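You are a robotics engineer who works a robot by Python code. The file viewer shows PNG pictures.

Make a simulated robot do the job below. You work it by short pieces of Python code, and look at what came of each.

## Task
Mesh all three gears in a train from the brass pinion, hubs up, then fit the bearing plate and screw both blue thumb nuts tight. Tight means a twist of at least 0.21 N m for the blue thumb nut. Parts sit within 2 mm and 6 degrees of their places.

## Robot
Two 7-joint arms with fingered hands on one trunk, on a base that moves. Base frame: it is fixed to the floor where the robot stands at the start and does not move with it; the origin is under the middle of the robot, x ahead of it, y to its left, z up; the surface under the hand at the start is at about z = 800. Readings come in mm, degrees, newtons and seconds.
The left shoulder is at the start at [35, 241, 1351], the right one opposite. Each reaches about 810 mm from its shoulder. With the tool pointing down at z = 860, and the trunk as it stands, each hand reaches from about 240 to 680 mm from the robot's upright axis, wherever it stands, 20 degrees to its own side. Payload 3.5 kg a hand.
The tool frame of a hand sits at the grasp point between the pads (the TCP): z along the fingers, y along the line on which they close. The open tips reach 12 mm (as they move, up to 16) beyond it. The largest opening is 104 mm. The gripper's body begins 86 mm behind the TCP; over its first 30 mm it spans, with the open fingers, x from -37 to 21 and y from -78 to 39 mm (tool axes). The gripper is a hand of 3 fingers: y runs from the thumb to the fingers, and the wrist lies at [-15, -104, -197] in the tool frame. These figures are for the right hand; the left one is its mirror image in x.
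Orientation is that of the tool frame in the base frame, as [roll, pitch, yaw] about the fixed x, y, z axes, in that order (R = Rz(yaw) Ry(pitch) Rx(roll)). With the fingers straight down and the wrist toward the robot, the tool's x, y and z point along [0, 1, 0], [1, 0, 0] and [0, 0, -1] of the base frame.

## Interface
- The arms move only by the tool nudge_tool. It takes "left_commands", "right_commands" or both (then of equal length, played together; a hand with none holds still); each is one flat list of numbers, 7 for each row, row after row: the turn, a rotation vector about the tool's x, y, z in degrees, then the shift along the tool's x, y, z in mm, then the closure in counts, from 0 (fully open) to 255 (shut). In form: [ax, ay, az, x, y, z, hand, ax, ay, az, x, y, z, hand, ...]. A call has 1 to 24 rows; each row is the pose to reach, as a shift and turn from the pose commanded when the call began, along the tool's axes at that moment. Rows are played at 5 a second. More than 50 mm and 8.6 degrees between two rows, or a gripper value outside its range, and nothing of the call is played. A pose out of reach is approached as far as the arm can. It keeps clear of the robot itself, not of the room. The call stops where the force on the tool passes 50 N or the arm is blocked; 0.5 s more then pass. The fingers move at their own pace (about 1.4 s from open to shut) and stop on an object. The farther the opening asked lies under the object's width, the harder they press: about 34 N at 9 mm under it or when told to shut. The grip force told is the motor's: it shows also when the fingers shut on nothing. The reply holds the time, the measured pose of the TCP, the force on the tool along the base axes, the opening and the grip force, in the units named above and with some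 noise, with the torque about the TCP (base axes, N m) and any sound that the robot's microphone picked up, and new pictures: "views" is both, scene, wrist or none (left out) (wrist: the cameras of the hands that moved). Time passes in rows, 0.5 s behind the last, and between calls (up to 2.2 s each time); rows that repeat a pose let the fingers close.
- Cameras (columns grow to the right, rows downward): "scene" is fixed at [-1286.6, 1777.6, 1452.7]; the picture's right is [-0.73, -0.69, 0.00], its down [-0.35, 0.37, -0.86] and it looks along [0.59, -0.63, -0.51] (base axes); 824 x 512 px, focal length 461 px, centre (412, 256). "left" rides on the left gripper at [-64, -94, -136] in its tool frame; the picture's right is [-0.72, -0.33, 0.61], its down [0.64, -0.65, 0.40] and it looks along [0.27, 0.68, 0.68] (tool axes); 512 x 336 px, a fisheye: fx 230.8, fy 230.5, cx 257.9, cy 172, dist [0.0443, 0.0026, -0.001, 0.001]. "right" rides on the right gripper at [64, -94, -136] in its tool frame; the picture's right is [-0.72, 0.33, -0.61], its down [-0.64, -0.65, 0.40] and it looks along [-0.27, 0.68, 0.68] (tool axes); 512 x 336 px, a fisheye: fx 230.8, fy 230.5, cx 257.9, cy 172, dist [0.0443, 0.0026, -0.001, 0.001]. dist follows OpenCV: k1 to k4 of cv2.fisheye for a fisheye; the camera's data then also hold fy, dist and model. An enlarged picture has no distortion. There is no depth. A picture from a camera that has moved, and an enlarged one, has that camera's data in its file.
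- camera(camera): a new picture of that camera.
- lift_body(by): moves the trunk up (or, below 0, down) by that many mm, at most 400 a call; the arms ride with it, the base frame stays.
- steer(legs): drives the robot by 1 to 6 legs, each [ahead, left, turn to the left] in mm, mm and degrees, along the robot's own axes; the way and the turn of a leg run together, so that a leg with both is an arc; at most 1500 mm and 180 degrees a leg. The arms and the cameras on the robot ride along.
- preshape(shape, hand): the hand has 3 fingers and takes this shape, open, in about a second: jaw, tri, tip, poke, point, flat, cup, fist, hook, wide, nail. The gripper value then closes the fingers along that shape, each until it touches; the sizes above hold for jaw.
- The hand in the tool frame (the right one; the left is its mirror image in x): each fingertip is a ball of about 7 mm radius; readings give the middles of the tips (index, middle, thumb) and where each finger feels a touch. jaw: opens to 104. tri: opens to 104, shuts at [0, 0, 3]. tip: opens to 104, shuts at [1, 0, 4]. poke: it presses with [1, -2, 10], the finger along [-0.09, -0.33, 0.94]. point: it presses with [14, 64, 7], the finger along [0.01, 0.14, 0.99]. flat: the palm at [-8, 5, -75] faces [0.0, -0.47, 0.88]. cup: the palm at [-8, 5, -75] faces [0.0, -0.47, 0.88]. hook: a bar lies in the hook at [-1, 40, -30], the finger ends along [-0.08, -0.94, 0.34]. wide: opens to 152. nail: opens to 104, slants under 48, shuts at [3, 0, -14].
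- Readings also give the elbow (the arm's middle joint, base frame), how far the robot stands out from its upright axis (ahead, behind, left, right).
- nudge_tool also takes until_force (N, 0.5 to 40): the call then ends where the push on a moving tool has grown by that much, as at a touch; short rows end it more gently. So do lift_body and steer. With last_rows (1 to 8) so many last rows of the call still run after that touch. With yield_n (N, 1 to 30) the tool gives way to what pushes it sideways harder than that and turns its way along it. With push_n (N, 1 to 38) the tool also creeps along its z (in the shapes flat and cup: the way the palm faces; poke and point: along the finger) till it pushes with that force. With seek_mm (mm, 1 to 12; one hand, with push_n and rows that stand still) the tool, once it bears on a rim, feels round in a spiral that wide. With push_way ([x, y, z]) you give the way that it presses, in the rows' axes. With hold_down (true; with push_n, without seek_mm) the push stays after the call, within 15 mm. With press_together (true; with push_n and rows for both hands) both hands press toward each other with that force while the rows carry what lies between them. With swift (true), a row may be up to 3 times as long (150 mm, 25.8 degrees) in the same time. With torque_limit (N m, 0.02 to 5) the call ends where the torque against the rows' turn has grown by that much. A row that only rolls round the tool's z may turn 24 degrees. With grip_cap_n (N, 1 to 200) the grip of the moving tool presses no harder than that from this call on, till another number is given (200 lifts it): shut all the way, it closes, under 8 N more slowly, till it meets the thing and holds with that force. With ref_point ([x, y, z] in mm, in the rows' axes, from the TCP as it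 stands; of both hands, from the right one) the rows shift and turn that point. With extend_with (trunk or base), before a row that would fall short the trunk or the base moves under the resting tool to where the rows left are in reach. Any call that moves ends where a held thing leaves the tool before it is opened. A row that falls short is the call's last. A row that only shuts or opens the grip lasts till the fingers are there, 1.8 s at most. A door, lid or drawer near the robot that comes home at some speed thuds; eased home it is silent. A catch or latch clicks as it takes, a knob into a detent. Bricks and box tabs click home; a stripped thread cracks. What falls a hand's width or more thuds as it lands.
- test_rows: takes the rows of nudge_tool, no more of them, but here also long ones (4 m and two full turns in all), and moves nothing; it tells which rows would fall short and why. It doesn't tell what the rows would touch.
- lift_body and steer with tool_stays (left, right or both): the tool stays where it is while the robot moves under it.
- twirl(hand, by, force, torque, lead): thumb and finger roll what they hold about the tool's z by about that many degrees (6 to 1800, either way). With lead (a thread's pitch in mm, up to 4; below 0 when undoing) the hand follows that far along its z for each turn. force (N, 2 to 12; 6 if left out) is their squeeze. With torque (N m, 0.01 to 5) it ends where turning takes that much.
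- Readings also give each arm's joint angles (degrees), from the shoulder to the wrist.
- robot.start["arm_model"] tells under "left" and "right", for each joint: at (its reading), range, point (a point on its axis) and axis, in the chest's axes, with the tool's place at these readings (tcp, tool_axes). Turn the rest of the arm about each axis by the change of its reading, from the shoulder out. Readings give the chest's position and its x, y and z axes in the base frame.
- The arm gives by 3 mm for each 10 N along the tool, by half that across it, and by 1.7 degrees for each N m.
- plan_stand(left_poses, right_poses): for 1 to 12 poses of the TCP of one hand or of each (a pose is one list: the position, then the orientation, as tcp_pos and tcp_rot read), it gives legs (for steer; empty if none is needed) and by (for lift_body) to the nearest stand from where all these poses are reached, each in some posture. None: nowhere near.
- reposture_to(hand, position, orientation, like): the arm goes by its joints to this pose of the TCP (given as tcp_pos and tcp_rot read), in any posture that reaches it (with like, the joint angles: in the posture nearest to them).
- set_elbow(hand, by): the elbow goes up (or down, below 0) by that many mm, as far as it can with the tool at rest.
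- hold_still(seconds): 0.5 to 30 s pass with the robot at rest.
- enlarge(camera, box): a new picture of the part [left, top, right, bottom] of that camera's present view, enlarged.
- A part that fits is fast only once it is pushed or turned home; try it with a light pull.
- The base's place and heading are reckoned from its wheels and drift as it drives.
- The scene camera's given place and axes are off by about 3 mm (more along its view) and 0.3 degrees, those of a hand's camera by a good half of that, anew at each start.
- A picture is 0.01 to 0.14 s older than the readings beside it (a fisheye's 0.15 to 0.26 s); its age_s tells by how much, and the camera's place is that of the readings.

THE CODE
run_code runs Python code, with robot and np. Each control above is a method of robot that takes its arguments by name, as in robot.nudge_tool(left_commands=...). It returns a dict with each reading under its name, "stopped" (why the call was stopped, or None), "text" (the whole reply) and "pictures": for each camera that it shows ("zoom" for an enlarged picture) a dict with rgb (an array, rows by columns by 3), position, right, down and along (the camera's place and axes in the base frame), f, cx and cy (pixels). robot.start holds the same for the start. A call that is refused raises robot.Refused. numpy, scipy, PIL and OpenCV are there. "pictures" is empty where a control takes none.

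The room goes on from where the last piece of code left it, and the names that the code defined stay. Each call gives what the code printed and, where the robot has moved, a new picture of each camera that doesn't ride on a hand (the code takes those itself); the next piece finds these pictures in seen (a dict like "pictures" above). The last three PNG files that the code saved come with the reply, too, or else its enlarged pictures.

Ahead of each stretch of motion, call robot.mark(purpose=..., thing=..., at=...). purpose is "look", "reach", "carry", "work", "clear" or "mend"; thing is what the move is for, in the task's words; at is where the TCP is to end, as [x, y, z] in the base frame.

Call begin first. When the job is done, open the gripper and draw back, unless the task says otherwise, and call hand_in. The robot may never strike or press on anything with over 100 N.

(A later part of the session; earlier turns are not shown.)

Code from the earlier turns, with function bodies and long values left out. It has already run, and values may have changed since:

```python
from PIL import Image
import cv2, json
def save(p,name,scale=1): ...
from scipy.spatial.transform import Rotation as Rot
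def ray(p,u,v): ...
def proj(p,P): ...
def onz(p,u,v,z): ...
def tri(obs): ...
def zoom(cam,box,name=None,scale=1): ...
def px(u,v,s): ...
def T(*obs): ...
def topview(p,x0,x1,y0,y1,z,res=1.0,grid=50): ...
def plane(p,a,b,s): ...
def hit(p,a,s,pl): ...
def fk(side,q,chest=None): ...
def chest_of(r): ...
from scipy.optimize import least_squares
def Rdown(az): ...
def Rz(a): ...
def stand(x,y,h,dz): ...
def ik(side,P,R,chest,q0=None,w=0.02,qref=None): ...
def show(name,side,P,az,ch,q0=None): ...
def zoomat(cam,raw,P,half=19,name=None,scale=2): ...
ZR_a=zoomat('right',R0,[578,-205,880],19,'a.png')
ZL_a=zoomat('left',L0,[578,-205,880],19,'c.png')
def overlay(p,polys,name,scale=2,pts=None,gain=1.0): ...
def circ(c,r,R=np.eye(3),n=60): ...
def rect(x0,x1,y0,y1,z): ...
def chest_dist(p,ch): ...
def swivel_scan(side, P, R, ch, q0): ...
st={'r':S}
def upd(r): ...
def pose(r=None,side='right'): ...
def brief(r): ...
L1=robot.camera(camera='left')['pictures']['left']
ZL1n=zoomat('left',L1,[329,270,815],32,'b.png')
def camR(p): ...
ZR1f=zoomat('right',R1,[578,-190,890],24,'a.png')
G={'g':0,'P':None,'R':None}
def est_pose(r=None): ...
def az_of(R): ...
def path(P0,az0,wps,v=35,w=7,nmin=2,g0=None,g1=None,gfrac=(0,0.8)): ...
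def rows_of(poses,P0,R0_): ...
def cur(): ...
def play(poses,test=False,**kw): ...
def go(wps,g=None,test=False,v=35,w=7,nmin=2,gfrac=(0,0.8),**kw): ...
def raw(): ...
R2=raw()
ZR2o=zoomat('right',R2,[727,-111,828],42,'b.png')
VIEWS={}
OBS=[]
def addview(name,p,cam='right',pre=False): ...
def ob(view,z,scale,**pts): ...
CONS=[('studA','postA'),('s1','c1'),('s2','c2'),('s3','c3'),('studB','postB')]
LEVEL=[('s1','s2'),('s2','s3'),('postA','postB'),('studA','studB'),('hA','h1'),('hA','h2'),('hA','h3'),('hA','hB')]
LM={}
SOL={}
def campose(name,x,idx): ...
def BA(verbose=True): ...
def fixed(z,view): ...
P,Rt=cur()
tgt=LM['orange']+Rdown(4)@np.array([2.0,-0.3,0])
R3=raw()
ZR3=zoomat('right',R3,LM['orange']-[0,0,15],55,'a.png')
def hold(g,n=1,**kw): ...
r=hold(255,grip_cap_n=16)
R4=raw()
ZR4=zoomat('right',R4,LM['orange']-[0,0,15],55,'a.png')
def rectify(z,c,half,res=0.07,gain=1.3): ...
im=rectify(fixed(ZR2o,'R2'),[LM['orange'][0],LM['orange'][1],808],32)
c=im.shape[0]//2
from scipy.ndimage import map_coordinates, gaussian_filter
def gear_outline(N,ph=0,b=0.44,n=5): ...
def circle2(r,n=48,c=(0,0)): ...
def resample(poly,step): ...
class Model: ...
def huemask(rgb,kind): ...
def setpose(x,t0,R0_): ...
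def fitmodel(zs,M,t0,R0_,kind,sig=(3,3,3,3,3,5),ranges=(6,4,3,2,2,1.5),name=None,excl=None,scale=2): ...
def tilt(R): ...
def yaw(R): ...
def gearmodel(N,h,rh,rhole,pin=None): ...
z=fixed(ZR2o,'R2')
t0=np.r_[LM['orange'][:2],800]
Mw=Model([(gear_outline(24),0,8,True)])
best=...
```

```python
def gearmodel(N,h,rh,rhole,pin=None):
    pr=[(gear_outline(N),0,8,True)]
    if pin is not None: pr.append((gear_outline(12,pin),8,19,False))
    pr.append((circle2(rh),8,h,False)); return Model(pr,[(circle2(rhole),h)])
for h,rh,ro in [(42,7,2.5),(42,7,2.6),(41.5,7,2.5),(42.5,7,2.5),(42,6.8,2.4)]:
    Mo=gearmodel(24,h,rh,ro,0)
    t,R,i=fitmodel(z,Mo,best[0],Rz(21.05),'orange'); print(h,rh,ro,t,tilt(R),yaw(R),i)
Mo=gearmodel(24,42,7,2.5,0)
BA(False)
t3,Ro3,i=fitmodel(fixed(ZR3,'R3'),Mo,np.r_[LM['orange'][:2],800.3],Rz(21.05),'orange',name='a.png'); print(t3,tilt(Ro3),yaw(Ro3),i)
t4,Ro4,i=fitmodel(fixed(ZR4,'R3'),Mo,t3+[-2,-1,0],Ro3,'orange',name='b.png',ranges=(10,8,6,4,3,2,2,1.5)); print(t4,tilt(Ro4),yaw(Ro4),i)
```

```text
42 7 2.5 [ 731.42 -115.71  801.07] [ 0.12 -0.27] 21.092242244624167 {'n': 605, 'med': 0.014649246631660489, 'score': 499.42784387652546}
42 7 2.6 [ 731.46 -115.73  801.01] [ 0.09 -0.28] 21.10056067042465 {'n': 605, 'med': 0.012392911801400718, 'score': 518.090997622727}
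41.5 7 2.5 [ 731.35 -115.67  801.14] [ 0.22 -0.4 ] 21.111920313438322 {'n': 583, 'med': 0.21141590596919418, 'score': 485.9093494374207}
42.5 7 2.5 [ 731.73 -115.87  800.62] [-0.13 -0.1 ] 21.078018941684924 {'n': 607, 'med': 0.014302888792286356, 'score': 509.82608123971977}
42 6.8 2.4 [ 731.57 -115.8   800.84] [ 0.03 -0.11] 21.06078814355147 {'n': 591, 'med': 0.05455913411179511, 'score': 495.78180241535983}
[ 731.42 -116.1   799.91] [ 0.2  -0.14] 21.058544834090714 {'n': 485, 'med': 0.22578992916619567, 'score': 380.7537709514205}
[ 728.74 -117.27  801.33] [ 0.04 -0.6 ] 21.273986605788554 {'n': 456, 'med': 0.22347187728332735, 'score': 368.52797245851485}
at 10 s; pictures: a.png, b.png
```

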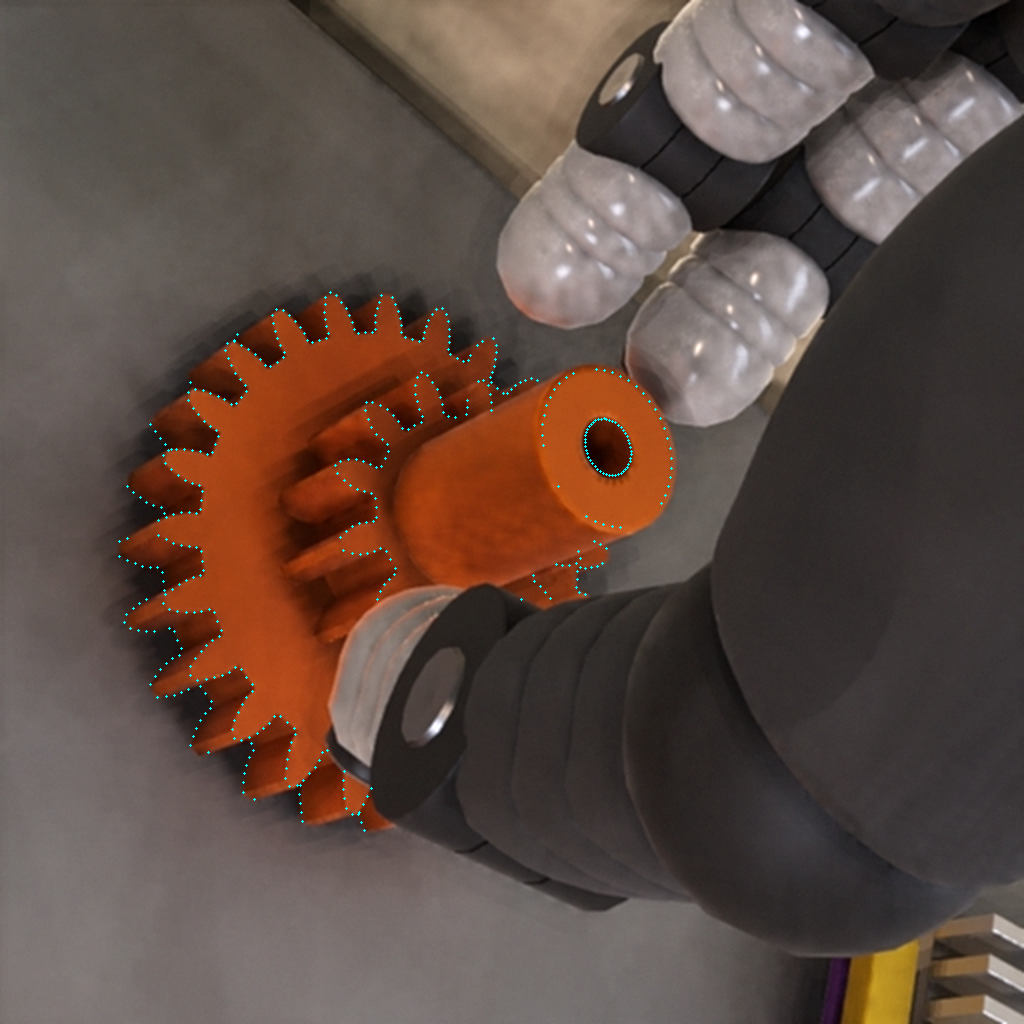

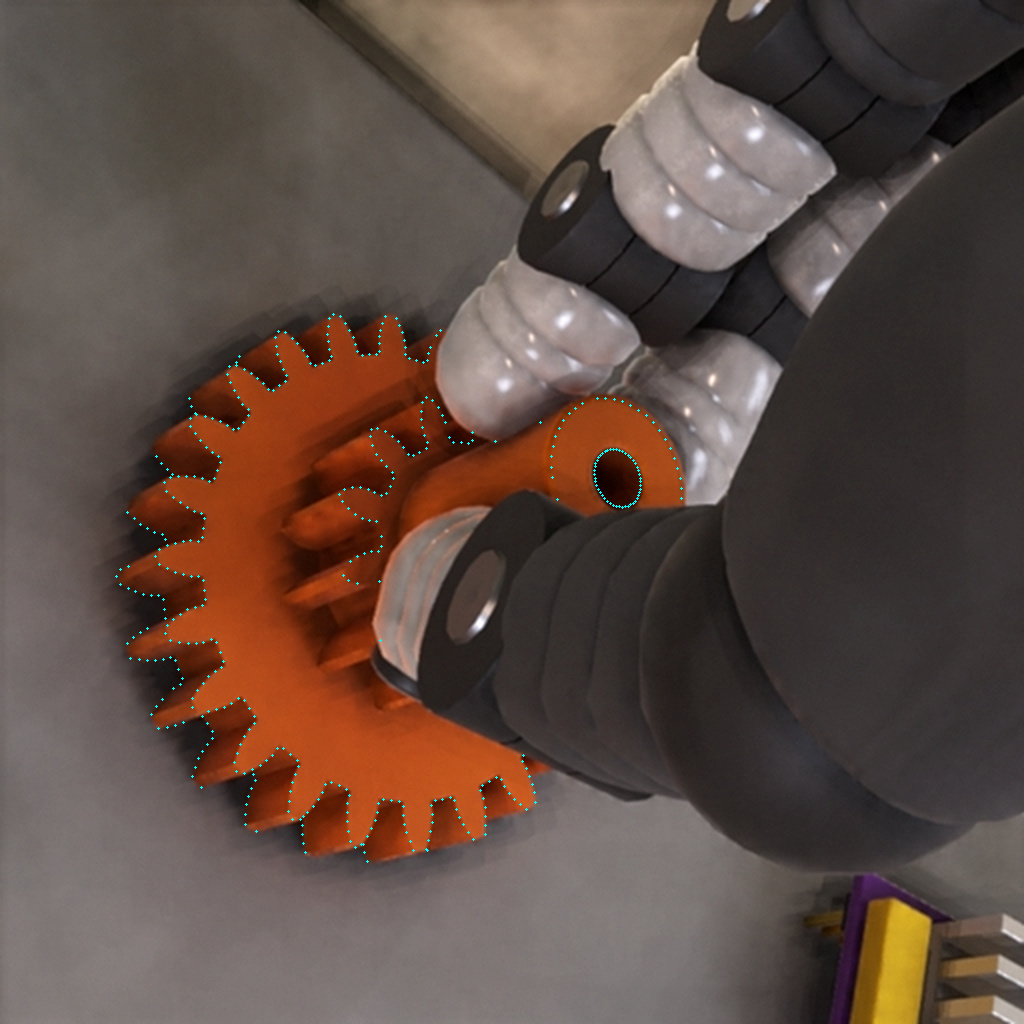

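```python
Mpin=Model([(gear_outline(12),-10,0,False)])
zz=[fixed(ZR_a,'R0'),fixed(ZL_a,'L0'),fixed(ZR1f,'R1')]
bp=max([fitmodel(zz,Mpin,LM['pin'],Rz(a),'brass',sig=(.5,.5,.5,.1,.1,3),ranges=(3,2,1.5)) for a in range(0,30,4)],key=lambda b:b[2]['score']); print(bp[0],yaw(bp[1]),bp[2])
def mesh_phase(cp,thp,cw,N):
    phi=np.degrees(np.arctan2(*(cw-cp)[[1,0]])); dp=(thp-phi+15)%30-15
    return (phi+180+180/N-dp*12/N)%(360/N)
def wrap(a,p): return (a+p/2)%p-p/2
ph=mesh_phase(LM['pin'],yaw(bp[1]),LM['s1'],24); dyaw=wrap(ph-yaw(Ro4),15); print('need',ph,'turn',dyaw)
P,Rt=cur(); off=Rt.T@(t4-P); print('gear in tool',off)
az=4+dyaw
tgt=np.r_[LM['s1'][:2],900+20]-Rdown(az)@off; print(tgt,az)
robot.mark(purpose='carry',thing='orange gear',at=tgt.round(1).tolist())
r=go([[P[0]-1,P[1],865,4],[690,-150,940,4],[630,-208,964,az],[*tgt,az]],v=32)
R5=raw(); r5=r; save(R5,'a.png',2)
ZR5=zoomat('right',R5,tgt-[0,0,20],55,'b.png')
ZR5f=zoomat('right',R5,[578,-215,870],55,'c.png')
```

```text
[ 573.23 -209.77  861.05] 3.2820558977162353 {'n': 445, 'med': 0.20762550855150838, 'score': 396.3701609363741}
need 7.784746701518486 turn 1.5107600957299319
gear in tool [-2.78 -3.26 36.17]
[ 588.87 -240.26  956.17] 5.510760095729932
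rows 12
stopped: None | time_s=12.7 tcp_pos=[588.9, -240.4, 957.1] tcp_rot=[179.9, 0.0, 95.5] contact_force=[0.7, 0.0, 0.1] moment=[0.0, 0.01, -0.01] opening=5.2 finger_force=10.5 fingertips=[[5.8, 1.3, 2.5], [-11.5, 11.9, 4.8], [1.4, -8.5, 2.3]] joint angles=[-23.2, 26.8, 32.8, 118.4, 29.2, -68.6, 11.8] elbow=[220.4, -329.1, 1105.0] chest position=[86.6, 46.0, 1351.3]
   >> right_touch: [[1.1, 1.9, 2.8], [-8.6, 6.3, 3.8], [-1.9, -5.2, 1.8]]
   >> right joints allow a turn about the tool's z of: [230.0, -200.0]
   cmd [ 588.87 -240.26  956.17] fk [ 587.66 -240.42  956.08]
at 13 s; pictures: scene, a.png, b.png, c.png
```

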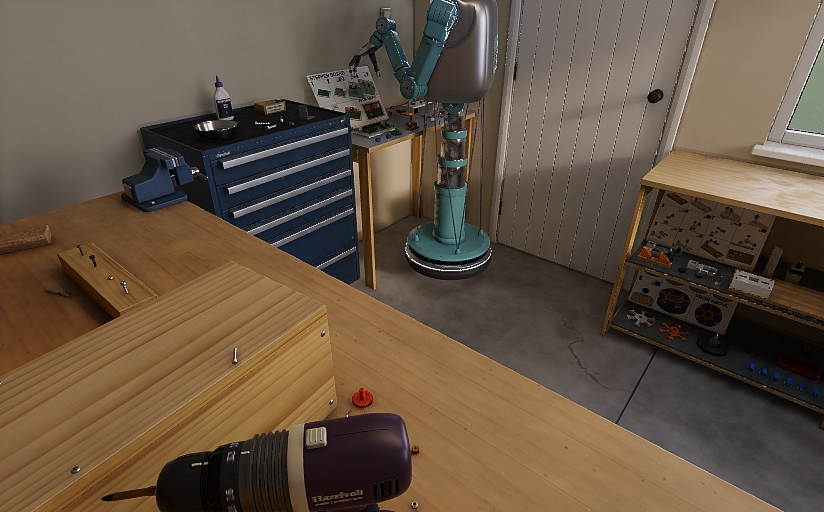

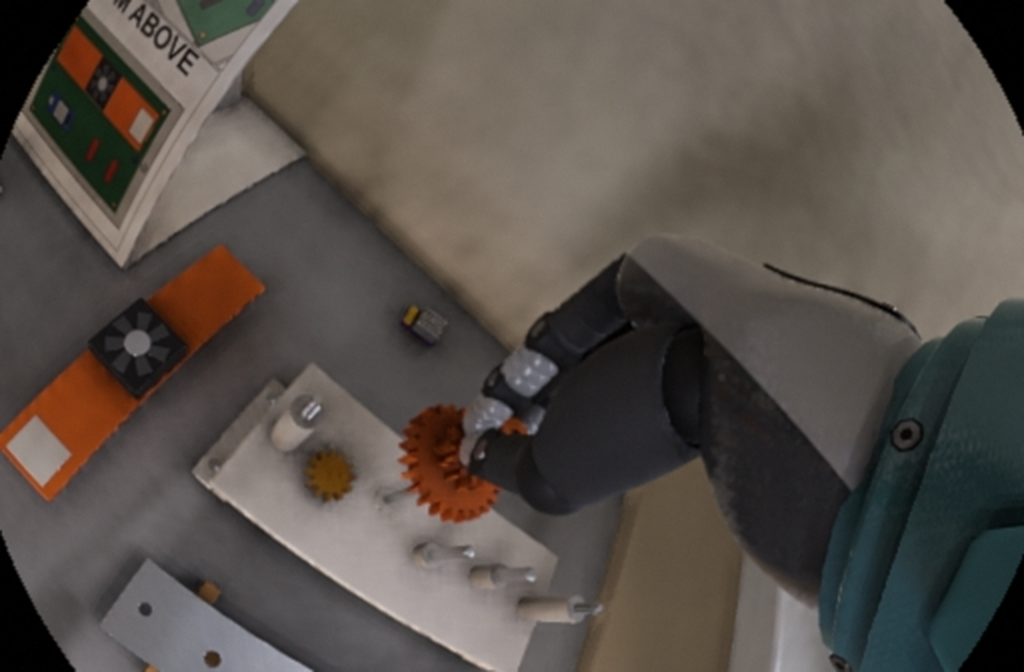

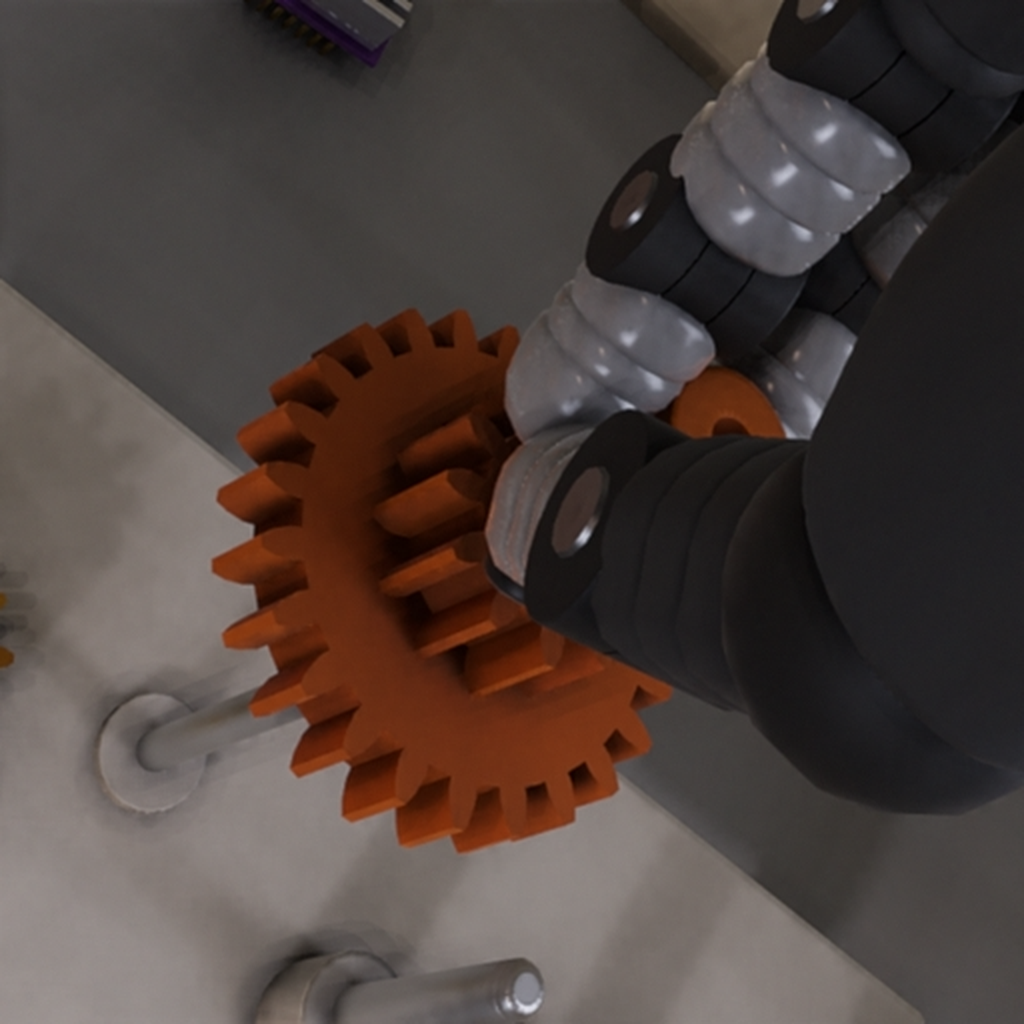

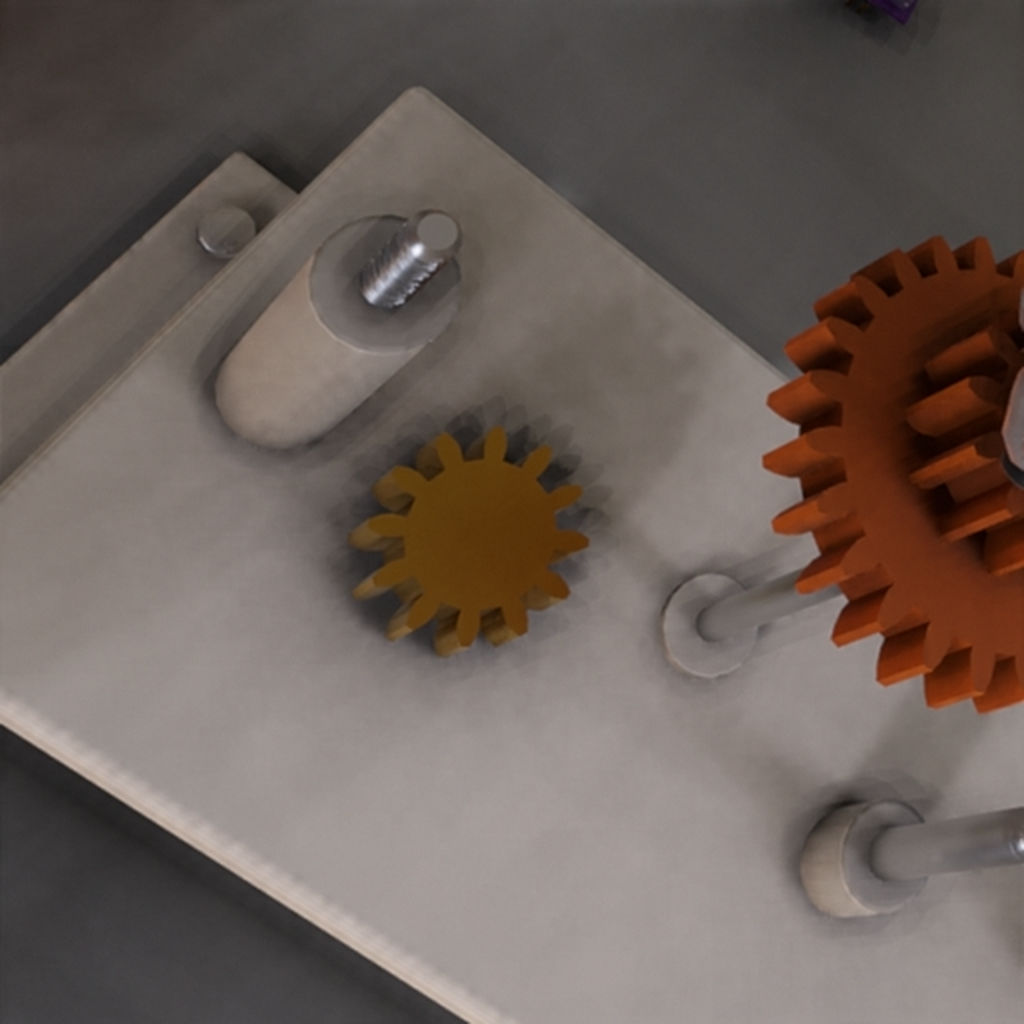

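```python
ZR5g=zoomat('right',R5,[582,-320,885],42,'c.png')
addview('R5',R5); ob('R5',ZR5f,2,studA=(438,231),postA=(386,284),pin=(479,536),c1=(712,624),c2=(886,856)); ob('R5',ZR5,2,s2=(527,989))
BA()
def multifit(z,M,t0,R0_,kind,N,tilts=((0,0),),dts=((0,0,0),),**kw):
    c=[]
    for tl in tilts:
        for dt in dts:
            for a in (-120/N,0,120/N):
                Q=Rot.from_rotvec(np.radians([-tl[1],tl[0],0])).as_matrix()
                c.append(fitmodel(z,M,t0+np.array(dt),Q@Rz(a)@R0_,kind,ranges=(10,7,5,3,2),sig=(5,5,5,8,8,8)))
    b=max(c,key=lambda b:b[2]['score'])
    for _ in range(2): b=fitmodel(z,M,b[0],b[1],kind,sig=(8,8,8,10,10,10),ranges=(3,2,2,1.5),**kw)
    return b
t5,Ro5,i=multifit(fixed(ZR5,'R5'),Mo,np.r_[LM['s1'][:2],920],Rz(22.8),'orange',24,tilts=((0,0),(4,-4),(-4,-4),(4,4),(-4,4)),name='a.png'); print(t5,tilt(Ro5),yaw(Ro5),i)
```

```text
mright [ 0.22 -0.06  1.2  -0.16  0.09  0.14]
mleft [-0.96  1.94 -1.01 -0.    0.04  0.05]
odo [-2.85 -1.91 -0.21]
vR2 [-0.98 -0.42 -0.65  0.02  0.06 -0.05]
vR3 [ 0.13 -0.14  0.16 -0.01 -0.01 -0.  ]
vR5 [ 5.85  2.43 -0.2   0.07 -0.06  0.01]
pc1 [ 585.67 -244.95  850.15]
pc2 [ 573.29 -281.13  860.21]
pc3 [ 583.58 -319.06  870.42]
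pgreen [345.74 154.78 829.6 ]
ph1 [ 460.75 -225.15  818.57]
ph2 [ 471.02 -263.1   818.58]
ph3 [ 458.7  -299.39  818.57]
phA [ 459.55 -183.25  818.57]
phB [ 469.56 -363.37  818.57]
pnut1 [324.21 232.23 813.28]
porange [ 732.58 -117.2   839.47]
ppin [ 572.12 -211.05  859.67]
ppostA [ 575.12 -180.98  893.13]
ppostB [ 585.03 -361.46  893.12]
pred [ 738.84 -338.73  820.08]
ps1 [ 585.64 -244.95  898.06]
ps2 [ 573.3  -281.13  898.1 ]
ps3 [ 583.6  -319.01  898.14]
pstudA [ 575.16 -180.96  911.37]
worst [(0.39, 'L0', 'hA'), (0.39, 'L0', 'h2'), (0.38, 'L0', 'h1'), (0.37, 'L0', 'hB'), (0.29, 'R0', 's3'), (0.23, 'L0', 'c1')]
[ 581.99 -244.17  925.57] [5.74 7.3 ] 17.52715872612629 {'n': 147, 'med': 0.3160499565916566, 'score': 72.88395765877416}
at 13 s; pictures: c.png, a.png
```

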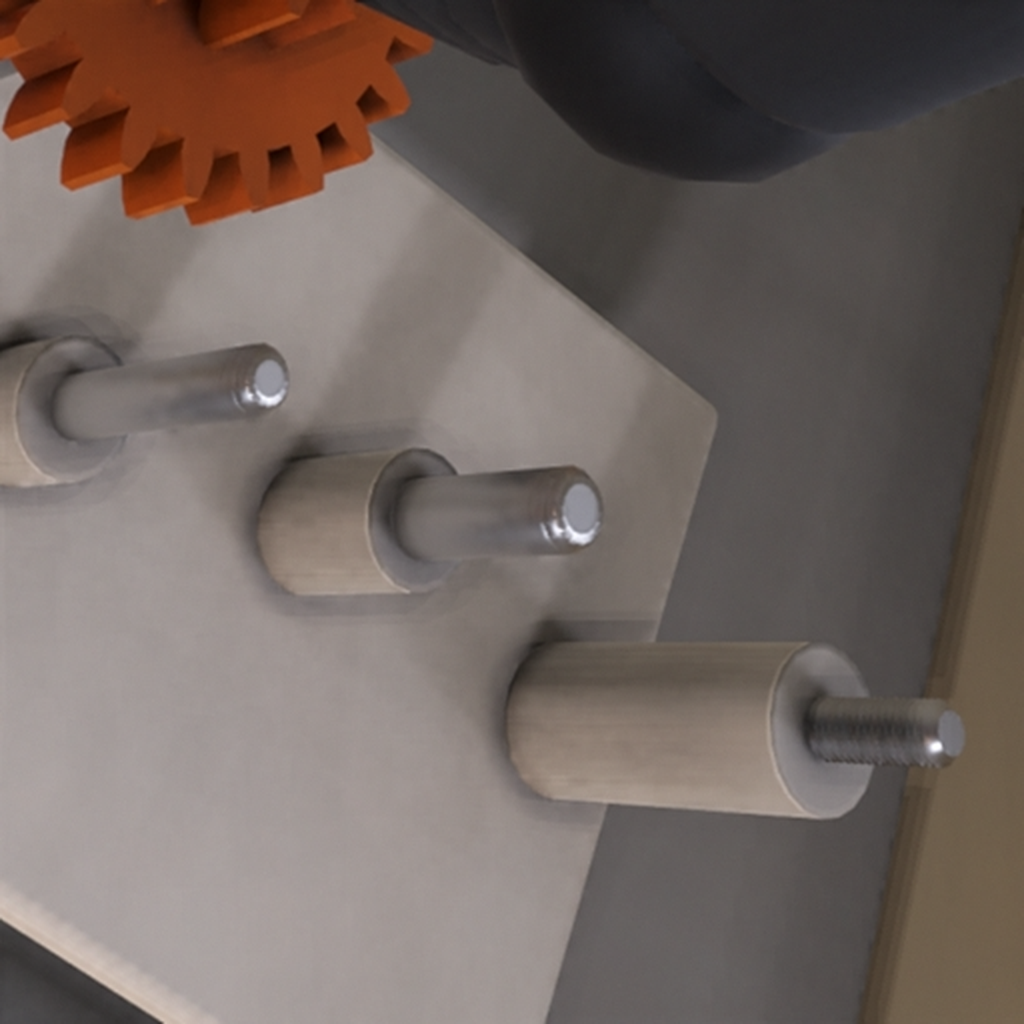

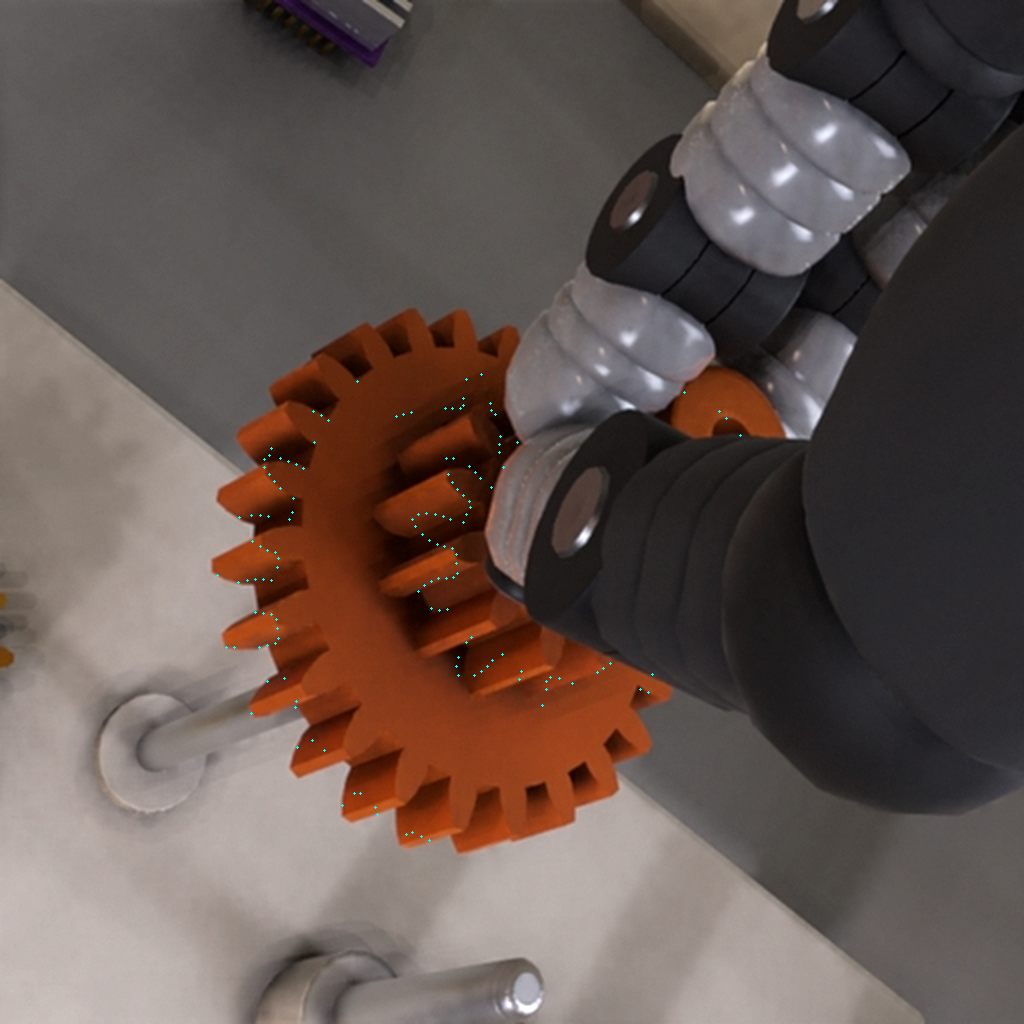

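```python
ob('R5',ZR5g,2,s3=(581,508),c3=(416,520),postB=(822,731),studB=(951,733))
import inspect
DIST=[('postA','postB',180.),('pin','s1',36.),('s1','s2',38.)]
def BA(verbose=True):
    names=sorted({o[1] for o in OBS}); idx={}; n=0; x0=[]; sg=[]
    def add(k,init,s):
        nonlocal n; idx[k]=slice(n,n+len(init)); n+=len(init); x0.extend(SOL.get(k,init)); sg.extend(s)
    add('mright',[0]*6,[1.3]*3+[0.15]*3); add('mleft',[0]*6,[1.3]*3+[0.15]*3); add('odo',[0]*3,[4,4,0.4])
    for v in VIEWS: add('v'+v,[0]*6,[1.5]*3+[0.15]*3)
    npri=n
    for k in names:
        init=LM.get(k)
        if init is None:
            A=np.eye(3)*1e-6; b=A@np.array([560,-200,860.])
            for v,kk,dc,s in OBS:
                if kk==k: d=camR(VIEWS[v]['p'])@dc; M=np.eye(3)-np.outer(d,d); A+=M; b+=M@VIEWS[v]['p']['position']
            init=np.linalg.solve(A,b)
        add('p'+k,list(init),[])
    x0=np.array(x0,float); sg=np.array(sg)
    def f(x,det=False):
        cp={v:campose(v,x,idx) for v in VIEWS}; res=[]
        for v,k,dc,s in OBS:
            c,Rc=cp[v]; D=Rc.T@(x[idx['p'+k]]-c); L=np.linalg.norm(D); e=D/L-dc
            res.append(e*L if det else e/s)
        if det: return res
        ex=[]; p=lambda k:x[idx['p'+k]]
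        for a,b in CONS:
            if a in names and b in names: ex+=list((p(a)-p(b))[:2]/0.1)
        for a,b in LEVEL:
            if a in names and b in names: ex.append((p(a)-p(b))[2]/0.15)
        for a,b,d in DIST: ex.append((np.linalg.norm((p(a)-p(b))[:2])-d)/0.1)
        return np.r_[np.concatenate(res),x[:npri]/sg,ex,(x[npri:]-x0[npri:])/300]
    s=least_squares(f,x0,loss='soft_l1',f_scale=2.0,x_scale='jac',max_nfev=40); x=s.x
    for k in idx: SOL[k]=x[idx[k]].copy()
    for k in names: LM[k]=x[idx['p'+k]].copy()
    for v in VIEWS: VIEWS[v]['pose']=campose(v,x,idx)
    if verbose:
        for k in idx: print(k,SOL[k])
        print('worst',sorted([(round(float(np.linalg.norm(e)),2),o[0],o[1]) for e,o in zip(f(x,True),OBS)],reverse=True)[:6])
BA()
def pnp(z,pairs,t0,R0_,scale=2):
    X=np.array([p[0] for p in pairs],float); U=(np.array([p[1] for p in pairs],float)+.5)/scale-.5
    def f(x):
        t,R=setpose(x,t0,R0_); return (proj(z,X@R.T+t)-U).ravel()
    s=least_squares(f,np.zeros(6),loss='soft_l1'); print('pnp res',np.abs(s.fun).mean(),np.abs(s.fun).max()); return setpose(s.x,t0,R0_)
bt=[(313,356),(270,391),(239,437),(218,497),(214,565),(225,638),(253,712),(296,773),(346,818),(402,847),(457,852)]
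pairs=[((26*np.cos(np.radians(15*k)),26*np.sin(np.radians(15*k)),0),p) for k,p in enumerate(bt)]
pairs+=[((26*np.cos(np.radians(15*k)),26*np.sin(np.radians(15*k)),8),p) for k,p in [(0,(365,324)),(-1,(413,309)),(-2,(463,311)),(10,(517,835)),(11,(571,818)),(12,(616,790)),(13,(650,745))]]+[((0,0,42),(732,446))]
z5=fixed(ZR5,'R5')
t5,Ro5=pnp(z5,pairs,np.r_[LM['s1'][:2],920],Rz(70)); print(t5,tilt(Ro5),yaw(Ro5))
for a in (0,15):
    b=fitmodel(z5,Mo,t5,Ro5@Rz(a),'orange',sig=(8,8,8,10,10,10),name=f'a{a}.png'); print(b[0],tilt(b[1]),yaw(b[1]),b[2])
```

```text
mright [ 0.21 -0.27  0.92 -0.08  0.1   0.06]
mleft [-0.26  0.95 -0.85 -0.03  0.03  0.01]
odo [-2.28 -1.99 -0.15]
vR0 [ 0.27 -0.71 -0.18  0.06  0.04 -0.02]
vL0 [-0.59  0.43  0.2  -0.03 -0.02 -0.  ]
vR1 [-0.08 -1.05  0.07 -0.08 -0.03 -0.01]
vL1 [-0.9  -0.14  0.27 -0.01  0.06 -0.  ]
vR2 [-1.46 -0.43 -0.61  0.    0.06 -0.05]
vR3 [-0.08 -0.4   0.11 -0.01 -0.   -0.01]
vR5 [ 5.61  3.32  0.13 -0.02 -0.15 -0.04]
pc1 [ 585.5  -243.93  851.92]
pc2 [ 573.29 -280.    861.88]
pc3 [ 583.63 -317.7   871.85]
pgreen [345.92 153.9  830.65]
ph1 [ 461.16 -224.53  820.24]
ph2 [ 471.47 -262.29  820.25]
ph3 [ 459.28 -298.47  820.24]
phA [ 459.87 -182.8   820.24]
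phB [ 470.25 -362.16  820.24]
pnut1 [324.34 231.15 814.25]
porange [ 731.19 -116.41  841.52]
ppin [ 572.31 -210.36  860.86]
ppostA [ 574.99 -180.23  894.5 ]
ppostB [ 585.17 -359.93  894.48]
pred [ 738.17 -336.9   821.97]
ps1 [ 585.44 -243.93  899.55]
ps2 [ 573.3  -279.98  899.6 ]
ps3 [ 583.66 -317.67  899.64]
pstudA [ 575.03 -180.22  912.65]
pstudB [ 585.21 -359.9   912.63]
worst [(0.37, 'L0', 'hA'), (0.37, 'L0', 'h1'), (0.36, 'L0', 'h2'), (0.32, 'L0', 'c1'), (0.31, 'L0', 'hB'), (0.28, 'R5', 'c1')]
pnp res 0.8290787793580862 3.3496680484852845
[ 590.51 -240.6   919.71] [ 7.39 -3.8 ] 68.73342913573933
[ 589.1  -239.78  922.14] [ 7.25 -3.58] 68.54416468829608 {'n': 377, 'med': 0.22911157085879533, 'score': 283.2770521357454}
[ 589.1  -239.78  922.15] [ 7.26 -3.6 ] 83.4102745238441 {'n': 392, 'med': 0.2404005751674782, 'score': 311.01789674897645}
at 13 s; pictures: a0.png, a15.png
```

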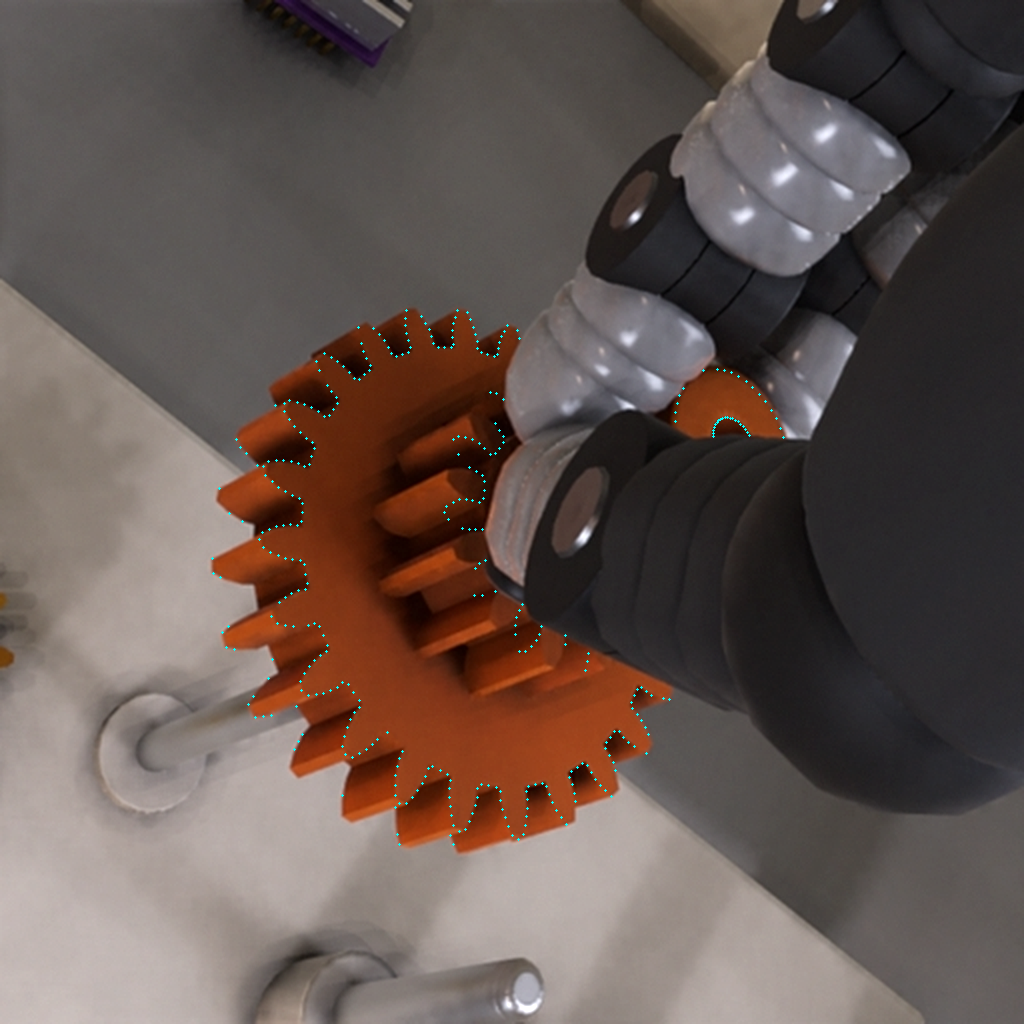

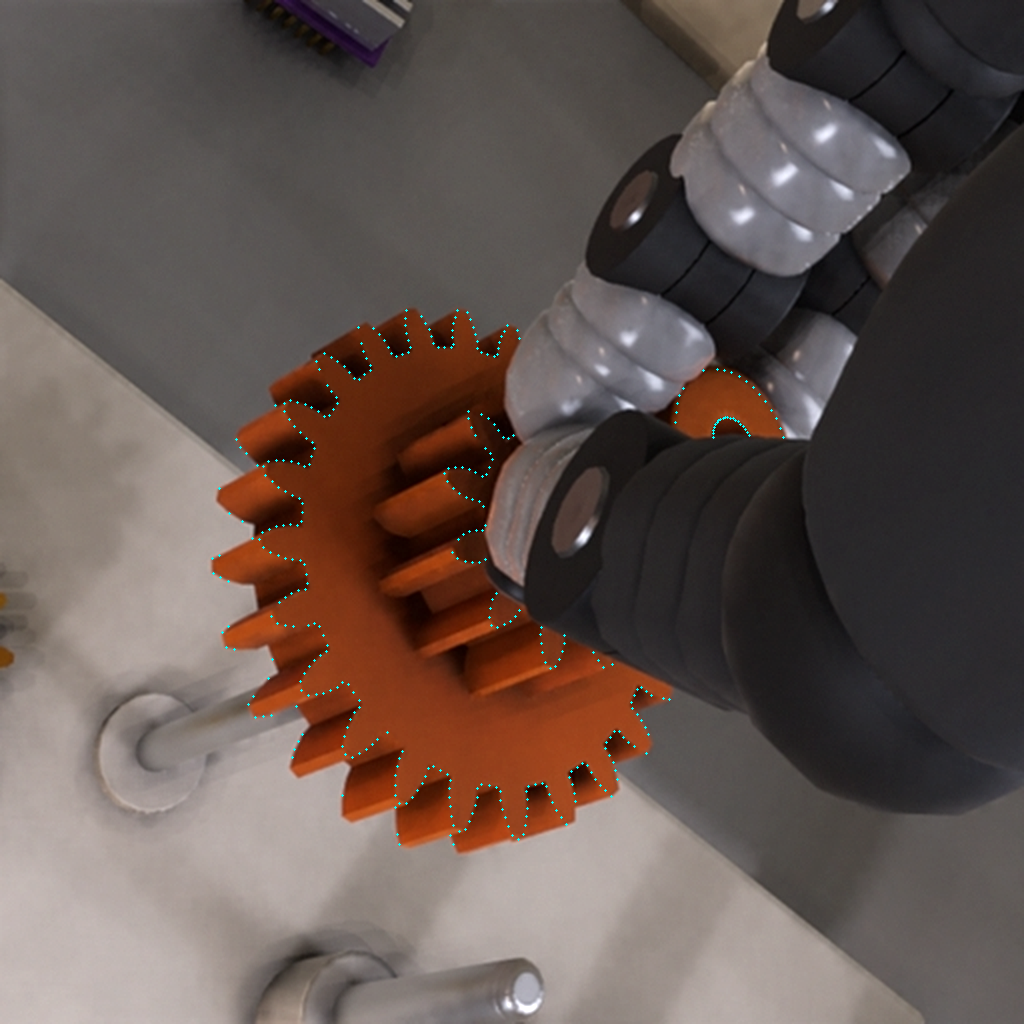

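```python
L2=robot.camera(camera='left')['pictures']['left']; ZL2n=zoomat('left',L1,[329,270,815],32)
print(L1['position'],L2['position'])
def centroid(z,kind):
    m=huemask(z['rgb'],kind).astype(np.uint8); n,lab,stt,c=cv2.connectedComponentsWithStats(m); return [cc for cc,s in zip(c[1:],stt[1:]) if s[4]>500]
print([onz(ZL1n,*c,815) for c in centroid(ZL1n,'blue')],[onz(ZL2n,*c,815) for c in centroid(ZL2n,'blue')])
print(st['r']['robot x, y, heading'],st['r']['chest axes'])
t5,Ro5=b[0],b[1]
CAMOFF=np.array([63.7,-95.2,-135.3])
def true_tcp(view):
    c,Rc=VIEWS[view]['pose']; return c-cur()[1]@CAMOFF
def align_pose(view,t,R,t_goal,yaw_goal,period):
    ax=np.cross(R[:,2],[0,0,1.]); Q=Rot.from_rotvec(ax/max(np.linalg.norm(ax),1e-9)*np.arcsin(np.linalg.norm(ax))).as_matrix()
    dy=wrap(yaw_goal-yaw(Q@R),period) if yaw_goal is not None else 0; Q=Rz(dy)@Q
    P,Rt=cur(); Pt=true_tcp(view)
    print('turn',np.degrees(Rot.from_matrix(Q).as_rotvec()),'shift',np.array(t_goal)-t,'true-cmd',Pt-P)
    return P+(np.array(t_goal)-t)+(Q-np.eye(3))@(Pt-t),Q@Rt
def line(P1,R1_,n,g=None,P0=None,R0_=None):
    if P0 is None: P0,R0_=cur()
    rv=Rot.from_matrix(R1_@R0_.T).as_rotvec(); g=G['g'] if g is None else g
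    t=np.arange(1,n+1)/n; u=0.5*t+0.5*(3*t**2-2*t**3)
    return [(P0+(P1-P0)*s,Rot.from_rotvec(rv*s).as_matrix()@R0_,g) for s in u]
ph=mesh_phase(LM['pin'],yaw(bp[1]),LM['s1'],24)
Pn,Rn=align_pose('R5',t5,Ro5,np.r_[LM['s1'][:2],LM['s1'][2]+5],ph,15)
robot.mark(purpose='carry',thing='orange gear',at=Pn.round(1).tolist())
r=play(line(Pn,Rn,4))
R6=raw(); r6=r
ZR6=zoomat('right',R6,Pn-[0,0,22],55,'a.png')
ZR6f=zoomat('right',R6,[570,-205,880],55,'b.png')
ZR6g=zoomat('right',R6,[578,-320,885],42,'c.png')
```

```text
[ 324.5  215.7 1234.6] [ 324.2  215.4 1235.7]
[array([327.07, 231.21, 815.  ]), array([322.44, 305.32, 815.  ])] [array([321.34, 304.44, 815.  ]), array([326.01, 230.11, 815.  ])]
[72.7, 34.7, 29.5] [[0.8698, 0.4918, -0.0404], [-0.4922, 0.8705, 0.0], [0.0352, 0.0199, 0.9992]]
turn [-3.62 -7.22 -0.67] shift [ -3.66  -4.15 -17.59] true-cmd [5.1  2.69 1.38]
stopped: None | time_s=13.9 tcp_pos=[580.5, -242.9, 939.4] tcp_rot=[173.1, 4.3, 94.4] contact_force=[-0.6, 0.6, -0.3] moment=[-0.01, -0.03, 0.02] opening=4.0 finger_force=11.2 fingertips=[[5.8, 1.3, 2.5], [-9.9, 11.1, 4.9], [-0.4, -8.9, 1.8]] joint angles=[-26.6, 19.8, 30.9, 120.3, 18.6, -58.5, 11.2] elbow=[180.2, -313.8, 1096.5] chest position=[86.9, 46.1, 1351.3]
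   >> right_touch: [[0.4, 1.5, 2.5], [-8.6, 7.1, 4.3], [-2.5, -5.6, 2.8]]
   >> right joints allow a turn about the tool's z of: [50.0, -220.0]
   cmd [ 580.78 -242.2   938.7 ] fk [ 580.19 -241.54  938.66]
at 14 s; pictures: scene, a.png, b.png, c.png
```

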